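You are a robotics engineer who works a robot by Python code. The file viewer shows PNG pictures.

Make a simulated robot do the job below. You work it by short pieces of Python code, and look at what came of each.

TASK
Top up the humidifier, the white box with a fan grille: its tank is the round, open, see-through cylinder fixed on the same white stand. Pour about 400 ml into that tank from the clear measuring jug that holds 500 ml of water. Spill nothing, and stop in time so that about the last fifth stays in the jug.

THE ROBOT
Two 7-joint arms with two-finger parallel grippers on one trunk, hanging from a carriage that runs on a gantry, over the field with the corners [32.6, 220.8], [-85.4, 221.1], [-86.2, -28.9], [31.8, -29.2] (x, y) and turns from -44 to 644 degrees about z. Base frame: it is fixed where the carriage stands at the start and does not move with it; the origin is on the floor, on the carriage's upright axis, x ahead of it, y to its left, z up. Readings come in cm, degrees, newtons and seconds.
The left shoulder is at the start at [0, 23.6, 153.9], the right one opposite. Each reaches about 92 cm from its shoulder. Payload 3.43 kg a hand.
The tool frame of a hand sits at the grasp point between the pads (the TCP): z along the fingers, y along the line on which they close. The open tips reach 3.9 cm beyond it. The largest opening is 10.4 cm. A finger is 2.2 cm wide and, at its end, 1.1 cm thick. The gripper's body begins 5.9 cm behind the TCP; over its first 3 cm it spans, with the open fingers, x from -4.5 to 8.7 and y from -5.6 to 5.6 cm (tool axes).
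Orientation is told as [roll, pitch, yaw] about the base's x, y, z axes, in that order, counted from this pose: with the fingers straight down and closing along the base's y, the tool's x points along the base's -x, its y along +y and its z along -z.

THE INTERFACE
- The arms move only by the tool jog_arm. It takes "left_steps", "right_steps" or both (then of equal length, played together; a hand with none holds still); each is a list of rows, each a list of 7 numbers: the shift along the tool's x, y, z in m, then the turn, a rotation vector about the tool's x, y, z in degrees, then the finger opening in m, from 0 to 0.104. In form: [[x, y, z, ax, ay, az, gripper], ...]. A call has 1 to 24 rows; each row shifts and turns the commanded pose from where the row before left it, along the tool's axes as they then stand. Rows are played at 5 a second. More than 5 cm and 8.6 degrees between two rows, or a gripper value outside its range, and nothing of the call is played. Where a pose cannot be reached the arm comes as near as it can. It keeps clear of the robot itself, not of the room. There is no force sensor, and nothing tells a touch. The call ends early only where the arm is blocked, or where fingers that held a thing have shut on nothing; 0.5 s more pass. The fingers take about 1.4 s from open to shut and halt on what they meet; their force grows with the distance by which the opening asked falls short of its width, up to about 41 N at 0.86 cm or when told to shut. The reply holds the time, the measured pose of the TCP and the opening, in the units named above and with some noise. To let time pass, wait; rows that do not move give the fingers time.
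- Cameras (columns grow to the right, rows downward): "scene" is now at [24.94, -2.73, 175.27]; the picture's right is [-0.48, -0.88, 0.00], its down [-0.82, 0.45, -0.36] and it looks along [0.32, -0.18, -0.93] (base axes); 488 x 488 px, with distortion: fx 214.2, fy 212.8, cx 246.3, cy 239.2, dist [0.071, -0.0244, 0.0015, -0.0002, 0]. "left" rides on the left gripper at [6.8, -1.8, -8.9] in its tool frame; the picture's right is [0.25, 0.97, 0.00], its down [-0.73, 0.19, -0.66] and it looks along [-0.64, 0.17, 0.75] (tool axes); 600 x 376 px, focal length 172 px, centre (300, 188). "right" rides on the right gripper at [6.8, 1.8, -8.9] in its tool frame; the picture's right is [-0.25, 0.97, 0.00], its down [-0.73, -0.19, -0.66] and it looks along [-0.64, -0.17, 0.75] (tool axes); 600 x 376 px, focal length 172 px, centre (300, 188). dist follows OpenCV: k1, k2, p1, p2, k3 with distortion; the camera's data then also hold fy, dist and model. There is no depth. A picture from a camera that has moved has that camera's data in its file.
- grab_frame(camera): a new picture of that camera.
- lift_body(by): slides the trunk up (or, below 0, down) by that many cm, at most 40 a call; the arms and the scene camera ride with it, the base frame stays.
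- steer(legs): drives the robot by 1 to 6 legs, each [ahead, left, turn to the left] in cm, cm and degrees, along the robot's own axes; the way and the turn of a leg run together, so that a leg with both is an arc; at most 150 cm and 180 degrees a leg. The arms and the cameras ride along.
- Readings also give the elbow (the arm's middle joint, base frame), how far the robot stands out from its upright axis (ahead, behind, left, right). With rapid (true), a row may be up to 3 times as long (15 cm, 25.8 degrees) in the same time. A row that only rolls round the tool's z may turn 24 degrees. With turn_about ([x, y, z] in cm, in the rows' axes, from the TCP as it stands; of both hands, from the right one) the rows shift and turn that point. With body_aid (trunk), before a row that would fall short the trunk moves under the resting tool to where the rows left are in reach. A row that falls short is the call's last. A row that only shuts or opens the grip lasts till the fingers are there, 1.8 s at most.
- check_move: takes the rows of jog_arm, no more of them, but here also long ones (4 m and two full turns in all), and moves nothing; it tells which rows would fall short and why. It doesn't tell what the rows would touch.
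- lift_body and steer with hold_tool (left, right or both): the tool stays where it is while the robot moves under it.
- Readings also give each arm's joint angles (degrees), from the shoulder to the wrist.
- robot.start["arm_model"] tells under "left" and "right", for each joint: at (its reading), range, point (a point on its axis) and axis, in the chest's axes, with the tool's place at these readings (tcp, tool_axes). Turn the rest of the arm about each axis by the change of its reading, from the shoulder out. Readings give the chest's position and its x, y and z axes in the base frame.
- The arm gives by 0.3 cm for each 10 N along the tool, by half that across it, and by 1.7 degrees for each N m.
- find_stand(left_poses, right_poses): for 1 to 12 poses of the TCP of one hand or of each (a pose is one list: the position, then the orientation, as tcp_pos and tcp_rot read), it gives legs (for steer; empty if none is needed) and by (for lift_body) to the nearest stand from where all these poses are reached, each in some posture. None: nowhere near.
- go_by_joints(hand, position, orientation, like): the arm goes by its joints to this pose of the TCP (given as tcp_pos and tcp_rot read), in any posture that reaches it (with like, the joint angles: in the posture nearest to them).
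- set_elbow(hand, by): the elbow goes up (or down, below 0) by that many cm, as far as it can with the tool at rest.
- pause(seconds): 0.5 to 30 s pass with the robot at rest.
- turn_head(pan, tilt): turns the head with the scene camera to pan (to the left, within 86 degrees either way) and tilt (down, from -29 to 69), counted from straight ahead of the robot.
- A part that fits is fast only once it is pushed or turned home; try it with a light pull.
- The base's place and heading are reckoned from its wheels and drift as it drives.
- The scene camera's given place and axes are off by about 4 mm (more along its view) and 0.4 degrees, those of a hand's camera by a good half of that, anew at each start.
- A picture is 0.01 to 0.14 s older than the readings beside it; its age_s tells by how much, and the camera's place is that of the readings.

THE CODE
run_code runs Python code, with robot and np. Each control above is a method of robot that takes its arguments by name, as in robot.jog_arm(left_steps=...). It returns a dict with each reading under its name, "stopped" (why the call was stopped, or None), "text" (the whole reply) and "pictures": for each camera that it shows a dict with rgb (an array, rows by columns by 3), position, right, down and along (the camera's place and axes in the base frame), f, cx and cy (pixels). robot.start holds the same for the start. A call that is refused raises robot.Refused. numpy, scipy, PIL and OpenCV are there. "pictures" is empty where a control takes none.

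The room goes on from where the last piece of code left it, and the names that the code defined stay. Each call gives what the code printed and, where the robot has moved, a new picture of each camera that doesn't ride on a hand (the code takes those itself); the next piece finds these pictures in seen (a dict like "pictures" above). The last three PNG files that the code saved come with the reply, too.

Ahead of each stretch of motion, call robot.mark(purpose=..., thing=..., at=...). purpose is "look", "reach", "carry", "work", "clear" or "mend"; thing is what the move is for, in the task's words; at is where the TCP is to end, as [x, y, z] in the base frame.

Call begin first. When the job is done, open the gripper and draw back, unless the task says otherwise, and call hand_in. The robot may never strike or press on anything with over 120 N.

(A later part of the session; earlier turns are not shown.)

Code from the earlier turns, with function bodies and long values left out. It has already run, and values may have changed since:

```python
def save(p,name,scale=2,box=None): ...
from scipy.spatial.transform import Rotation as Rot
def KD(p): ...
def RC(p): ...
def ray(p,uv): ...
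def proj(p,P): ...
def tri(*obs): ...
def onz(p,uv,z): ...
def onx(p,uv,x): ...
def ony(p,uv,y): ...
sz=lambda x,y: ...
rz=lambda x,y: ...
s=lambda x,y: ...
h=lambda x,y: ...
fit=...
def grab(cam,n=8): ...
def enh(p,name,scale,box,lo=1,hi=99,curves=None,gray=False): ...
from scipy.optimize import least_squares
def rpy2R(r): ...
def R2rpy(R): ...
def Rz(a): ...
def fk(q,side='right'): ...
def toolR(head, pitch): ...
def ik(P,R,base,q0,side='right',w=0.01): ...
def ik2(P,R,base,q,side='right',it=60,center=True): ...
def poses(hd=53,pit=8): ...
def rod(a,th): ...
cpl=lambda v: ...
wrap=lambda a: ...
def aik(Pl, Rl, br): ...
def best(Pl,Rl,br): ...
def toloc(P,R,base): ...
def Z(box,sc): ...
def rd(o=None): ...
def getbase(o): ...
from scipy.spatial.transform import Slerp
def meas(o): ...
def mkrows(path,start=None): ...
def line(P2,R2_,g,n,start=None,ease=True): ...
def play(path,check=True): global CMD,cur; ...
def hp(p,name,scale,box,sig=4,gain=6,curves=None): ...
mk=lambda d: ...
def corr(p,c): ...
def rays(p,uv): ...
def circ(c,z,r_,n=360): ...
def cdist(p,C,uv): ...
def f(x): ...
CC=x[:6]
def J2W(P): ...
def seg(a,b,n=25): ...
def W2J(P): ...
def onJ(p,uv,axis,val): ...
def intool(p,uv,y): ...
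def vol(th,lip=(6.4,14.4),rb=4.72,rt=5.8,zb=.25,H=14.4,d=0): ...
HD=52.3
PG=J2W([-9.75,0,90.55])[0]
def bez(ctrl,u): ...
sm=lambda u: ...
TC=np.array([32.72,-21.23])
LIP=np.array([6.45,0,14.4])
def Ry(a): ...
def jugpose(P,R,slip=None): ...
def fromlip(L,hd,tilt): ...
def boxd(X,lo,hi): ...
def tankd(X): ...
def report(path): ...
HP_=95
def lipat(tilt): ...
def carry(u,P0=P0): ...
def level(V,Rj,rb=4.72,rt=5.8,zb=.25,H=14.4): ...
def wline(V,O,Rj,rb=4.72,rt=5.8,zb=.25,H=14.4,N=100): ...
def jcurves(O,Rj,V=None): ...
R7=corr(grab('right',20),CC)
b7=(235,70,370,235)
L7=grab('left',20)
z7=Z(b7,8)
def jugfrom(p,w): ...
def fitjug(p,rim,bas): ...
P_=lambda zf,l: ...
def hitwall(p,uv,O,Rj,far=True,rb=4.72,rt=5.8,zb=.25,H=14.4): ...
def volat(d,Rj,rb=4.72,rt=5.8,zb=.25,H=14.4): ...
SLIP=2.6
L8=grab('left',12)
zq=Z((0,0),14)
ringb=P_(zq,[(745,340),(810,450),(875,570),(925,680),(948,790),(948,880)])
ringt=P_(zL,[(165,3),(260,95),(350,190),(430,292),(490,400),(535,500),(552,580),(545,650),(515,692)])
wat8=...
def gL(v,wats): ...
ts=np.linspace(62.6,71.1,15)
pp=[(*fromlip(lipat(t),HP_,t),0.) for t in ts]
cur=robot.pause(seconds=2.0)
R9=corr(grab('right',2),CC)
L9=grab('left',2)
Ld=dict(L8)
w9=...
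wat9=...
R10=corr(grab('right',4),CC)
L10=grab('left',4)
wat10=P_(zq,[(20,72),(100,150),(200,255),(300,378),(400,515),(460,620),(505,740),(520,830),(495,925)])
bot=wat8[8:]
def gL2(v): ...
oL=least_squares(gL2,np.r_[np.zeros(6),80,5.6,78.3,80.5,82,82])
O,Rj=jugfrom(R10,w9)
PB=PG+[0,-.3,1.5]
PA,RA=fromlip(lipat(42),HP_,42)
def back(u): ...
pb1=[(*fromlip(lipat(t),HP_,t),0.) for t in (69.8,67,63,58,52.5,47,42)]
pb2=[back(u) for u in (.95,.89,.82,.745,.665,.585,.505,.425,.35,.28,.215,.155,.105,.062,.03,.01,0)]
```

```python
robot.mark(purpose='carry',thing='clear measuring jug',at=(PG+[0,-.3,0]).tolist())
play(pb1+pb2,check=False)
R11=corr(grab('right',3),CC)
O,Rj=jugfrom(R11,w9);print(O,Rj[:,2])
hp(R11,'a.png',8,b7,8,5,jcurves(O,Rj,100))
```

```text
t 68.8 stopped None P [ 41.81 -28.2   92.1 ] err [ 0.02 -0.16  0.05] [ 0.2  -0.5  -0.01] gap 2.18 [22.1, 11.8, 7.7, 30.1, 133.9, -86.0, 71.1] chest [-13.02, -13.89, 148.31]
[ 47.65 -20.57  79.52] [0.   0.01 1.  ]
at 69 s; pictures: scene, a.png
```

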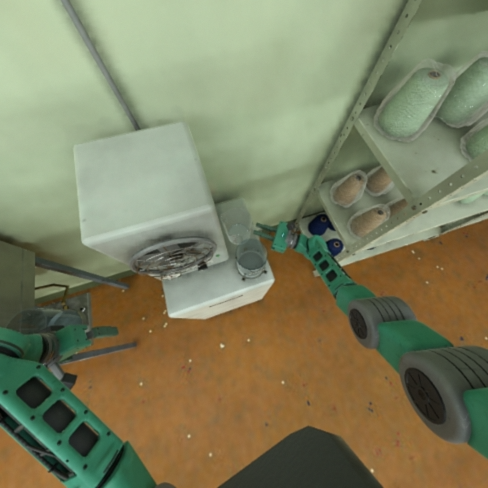

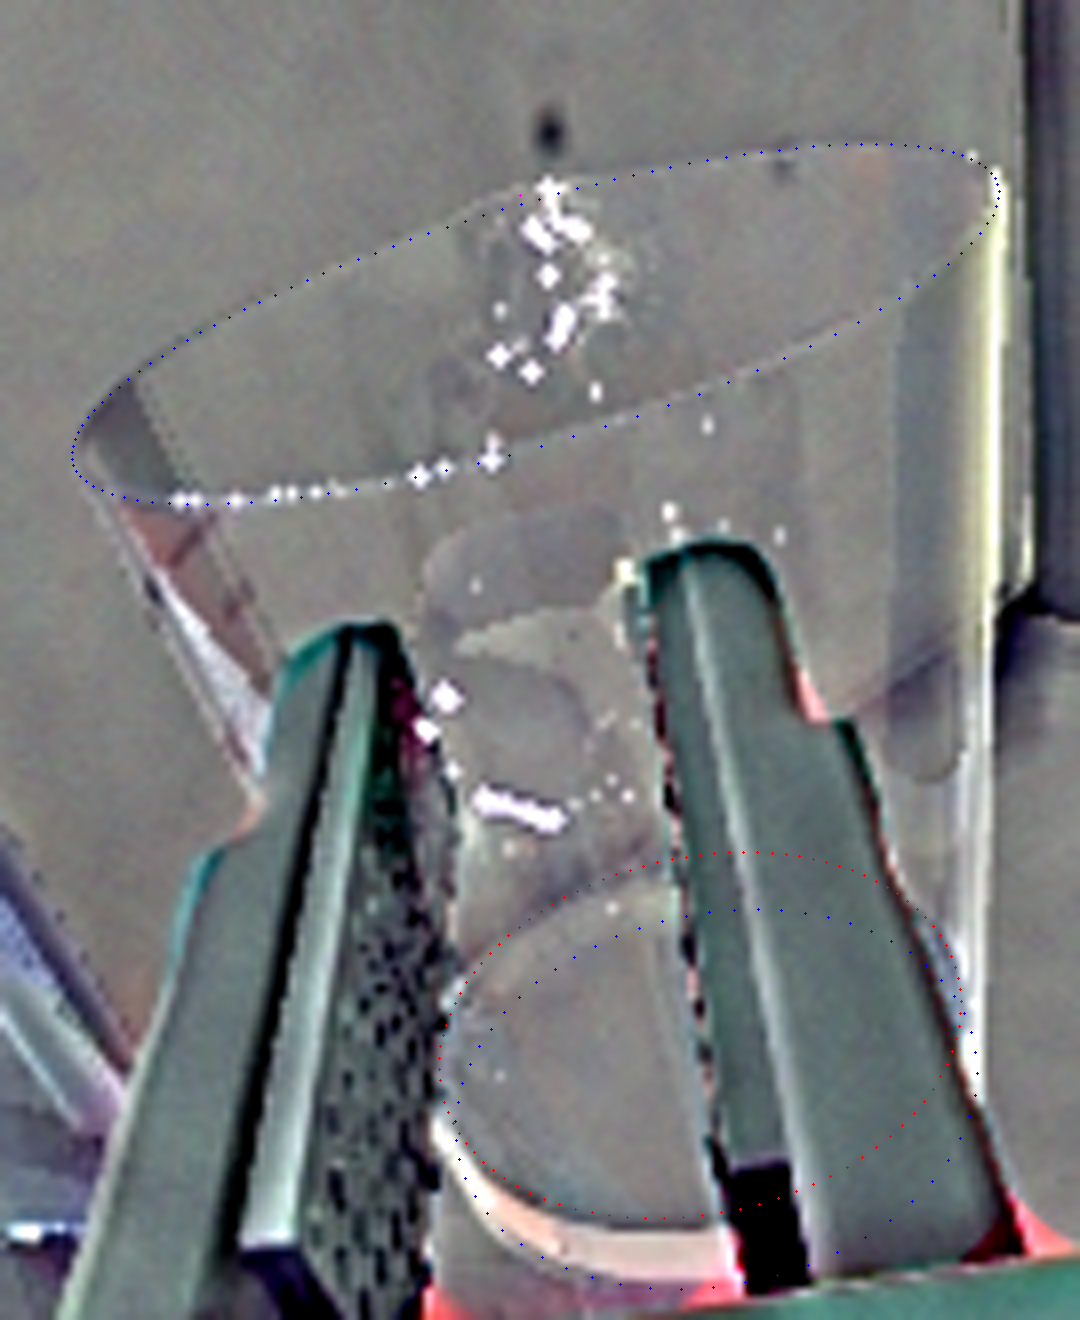

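```python
PD=PB+[0,0,-1.56];RD=toolR(HD,-3.0)
play(line(PD,RD,0,4),check=False)
Ra=corr(grab('right',1),CC);O,Rj=jugfrom(Ra,w9);print('jug base',O,Rj[:,2])
PE=J2W([-22,-1.5,96])[0]
if O[2]<78.2:
    robot.mark(purpose='clear',thing='clear measuring jug',at=PE.tolist())
    d=Rz(HD)[:,0];sl=Slerp([0,1],Rot.from_matrix([RD,toolR(HD,5)]))
    path=[(PD,RD,5.0)]
    for u in np.arange(1,10)/9:
        v=.3*u+.7*sm(u);path.append((bez([PD,PD-d*5,PD-d*9,PE],v),sl(sm((v-.3)/.7)).as_matrix(),5+5.4*np.clip((u-.3)/.7,0,1)))
    play(path)
    R12=corr(grab('right',12),CC);S12=grab('scene',12)
    save(R12,'a.png',2)
    c=proj(R12,[47.7,-20.5,86])[0].astype(int);b12=(c[0]-55,c[1]-55,c[0]+55,c[1]+65)
    hp(R12,'b.png',10,b12,6,6,jcurves(np.r_[O[:2],78.04],Rz(HD)@Ry(.01),100))
    enh(S12,'c.png',6,(150,180,330,340),0,100)
```

```text
t 70.1 stopped None P [ 41.8  -28.09  90.62] err [ 0.01 -0.05  0.13] [ 0.   -0.2  -0.12] gap 2.18 [22.1, 21.4, 0.4, 21.6, 137.4, -89.3, 66.1] chest [-13.07, -13.79, 148.07]
jug base [ 48.01 -20.48  78.13] [-0.01  0.    1.  ]
check: every row is in reach
t 73.2 stopped None P [ 35.62 -38.42  96.14] err [ 0.13 -0.07  0.14] [-0.09  0.1   0.22] gap 10.39 [40.3, -11.8, 25.2, 50.5, 118.5, -97.4, 94.2] chest [-12.94, -13.79, 148.59]
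at 73 s; pictures: scene, a.png, b.png, c.png
```

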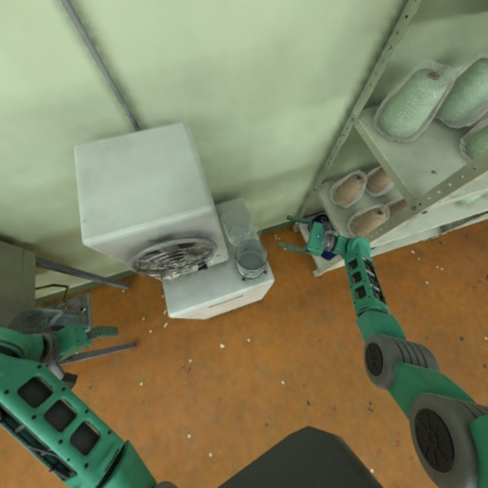

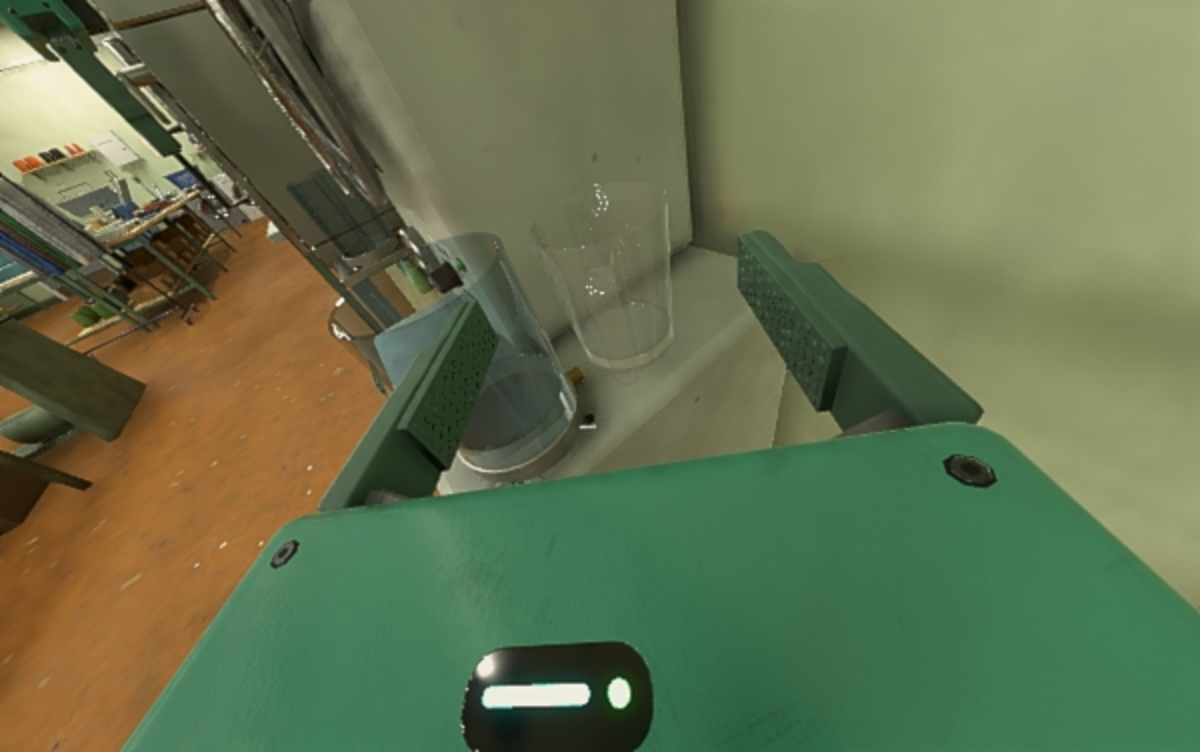

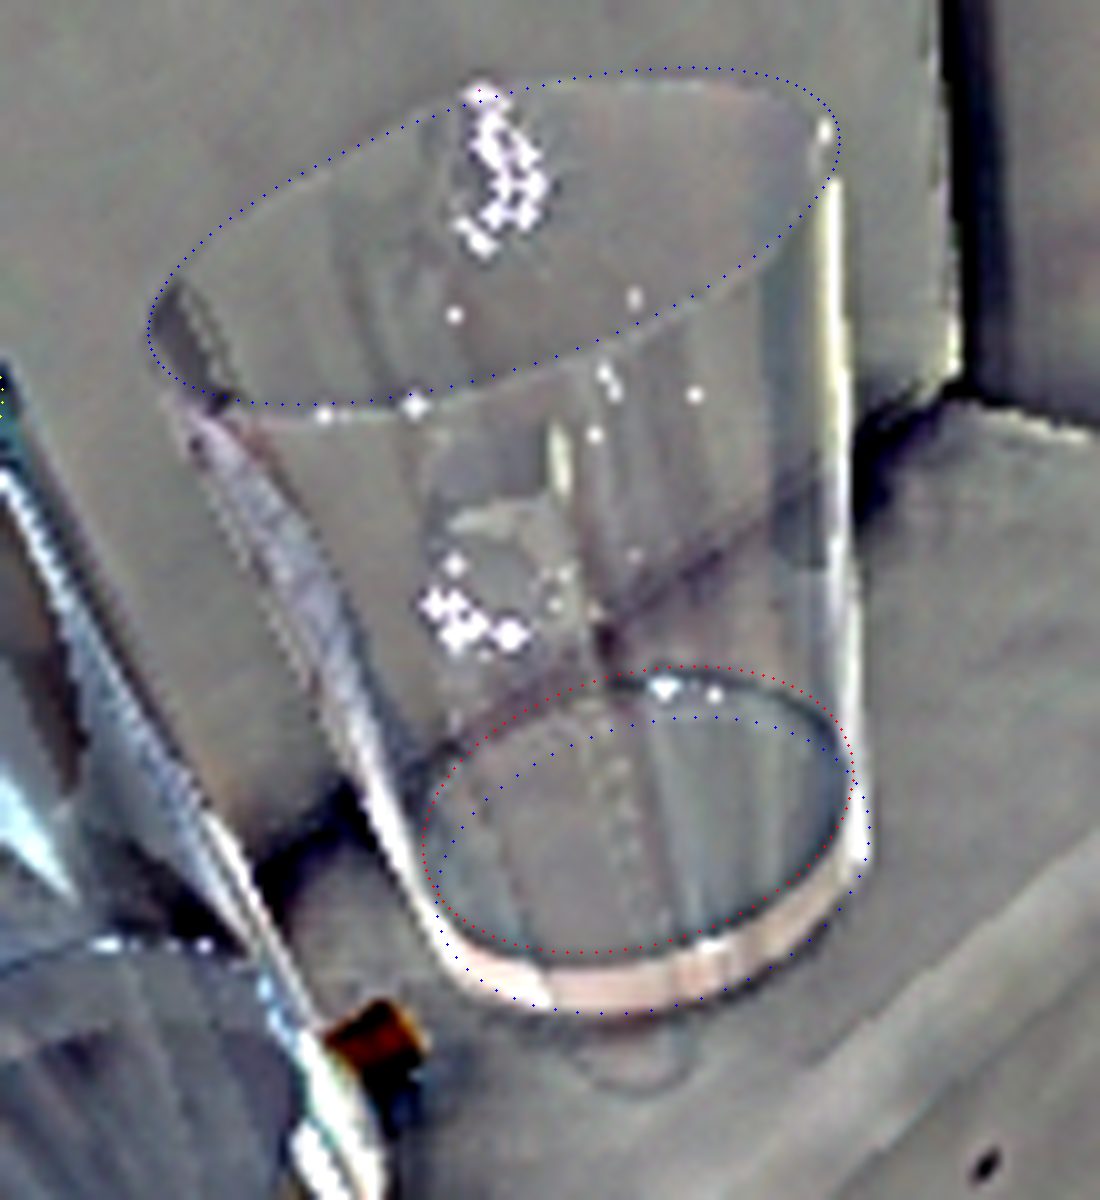

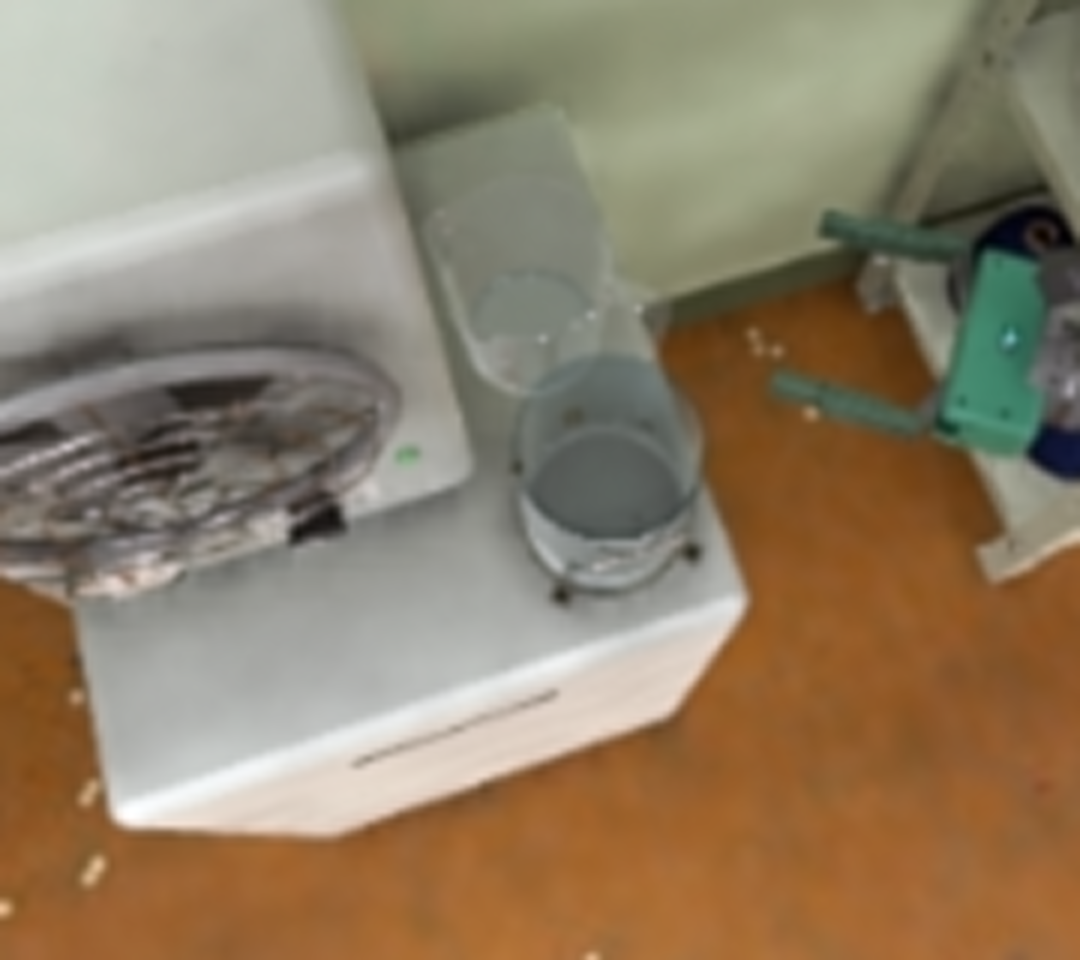

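```python
PF=PE+[-4,-6.5,4]
robot.mark(purpose='clear',thing='clear measuring jug',at=PF.tolist())
play(line(PF,toolR(HD,7),10.4,5))
R13=corr(grab('right',4),CC);save(R13,'a.png',2);save(grab('left',2),'b.png',2)
```

```text
check: every row is in reach
t 74.7 stopped None P [ 31.46 -44.86 100.16] err [-0.03 -0.01  0.16] [ 0.29 -0.3  -0.11] gap 10.39 [51.9, -17.7, 29.4, 61.0, 118.6, -112.4, 109.0] chest [-12.96, -13.86, 148.02]
at 75 s; pictures: scene, a.png, b.png
```

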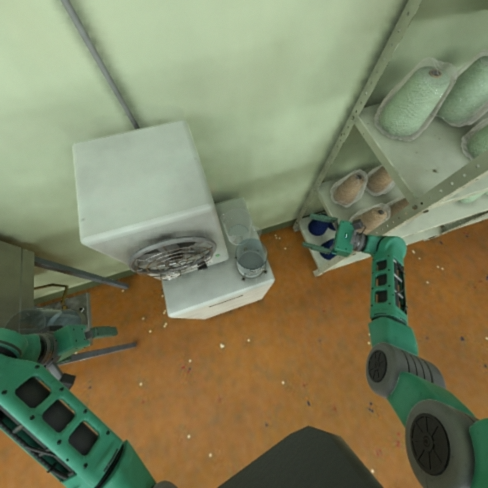

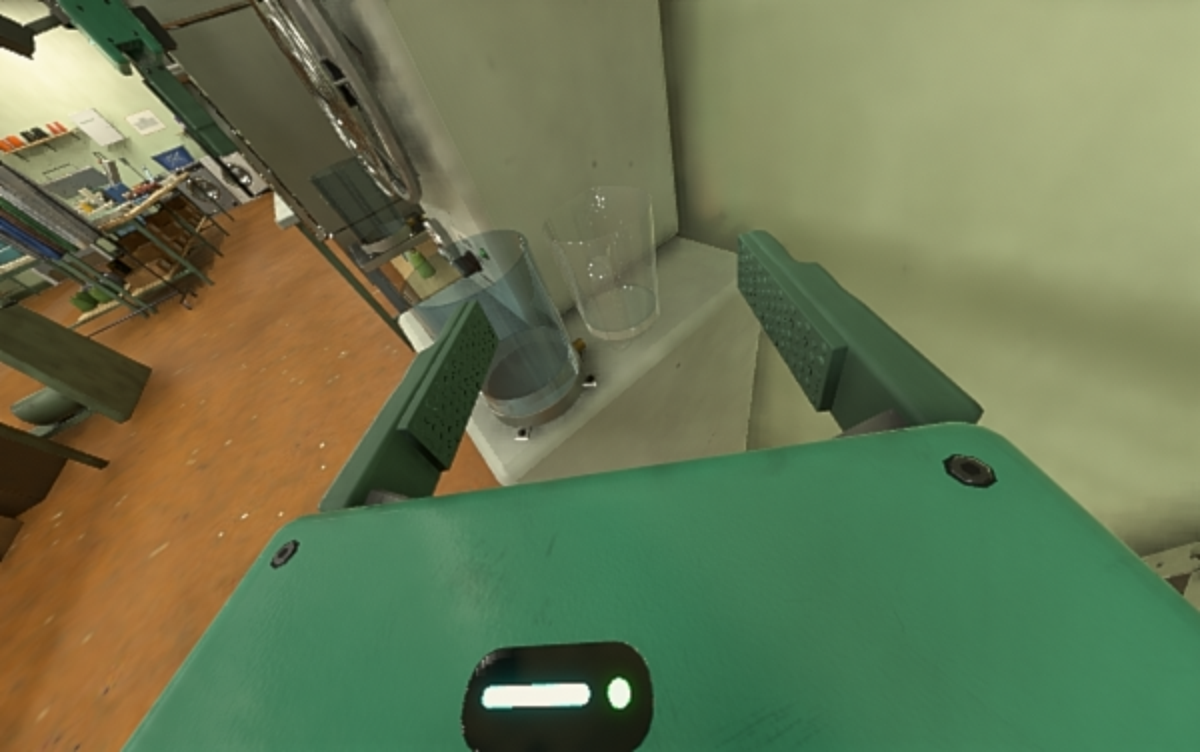

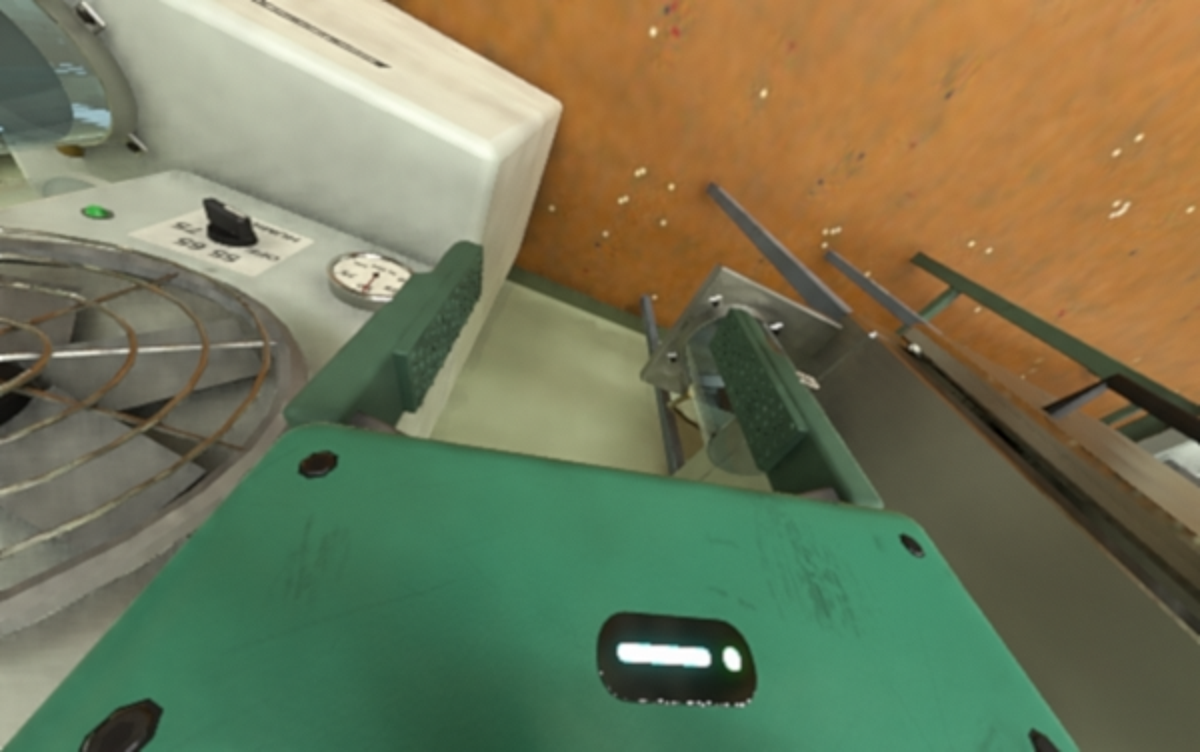

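Request:
hand_in()

```text
Handed in.
```

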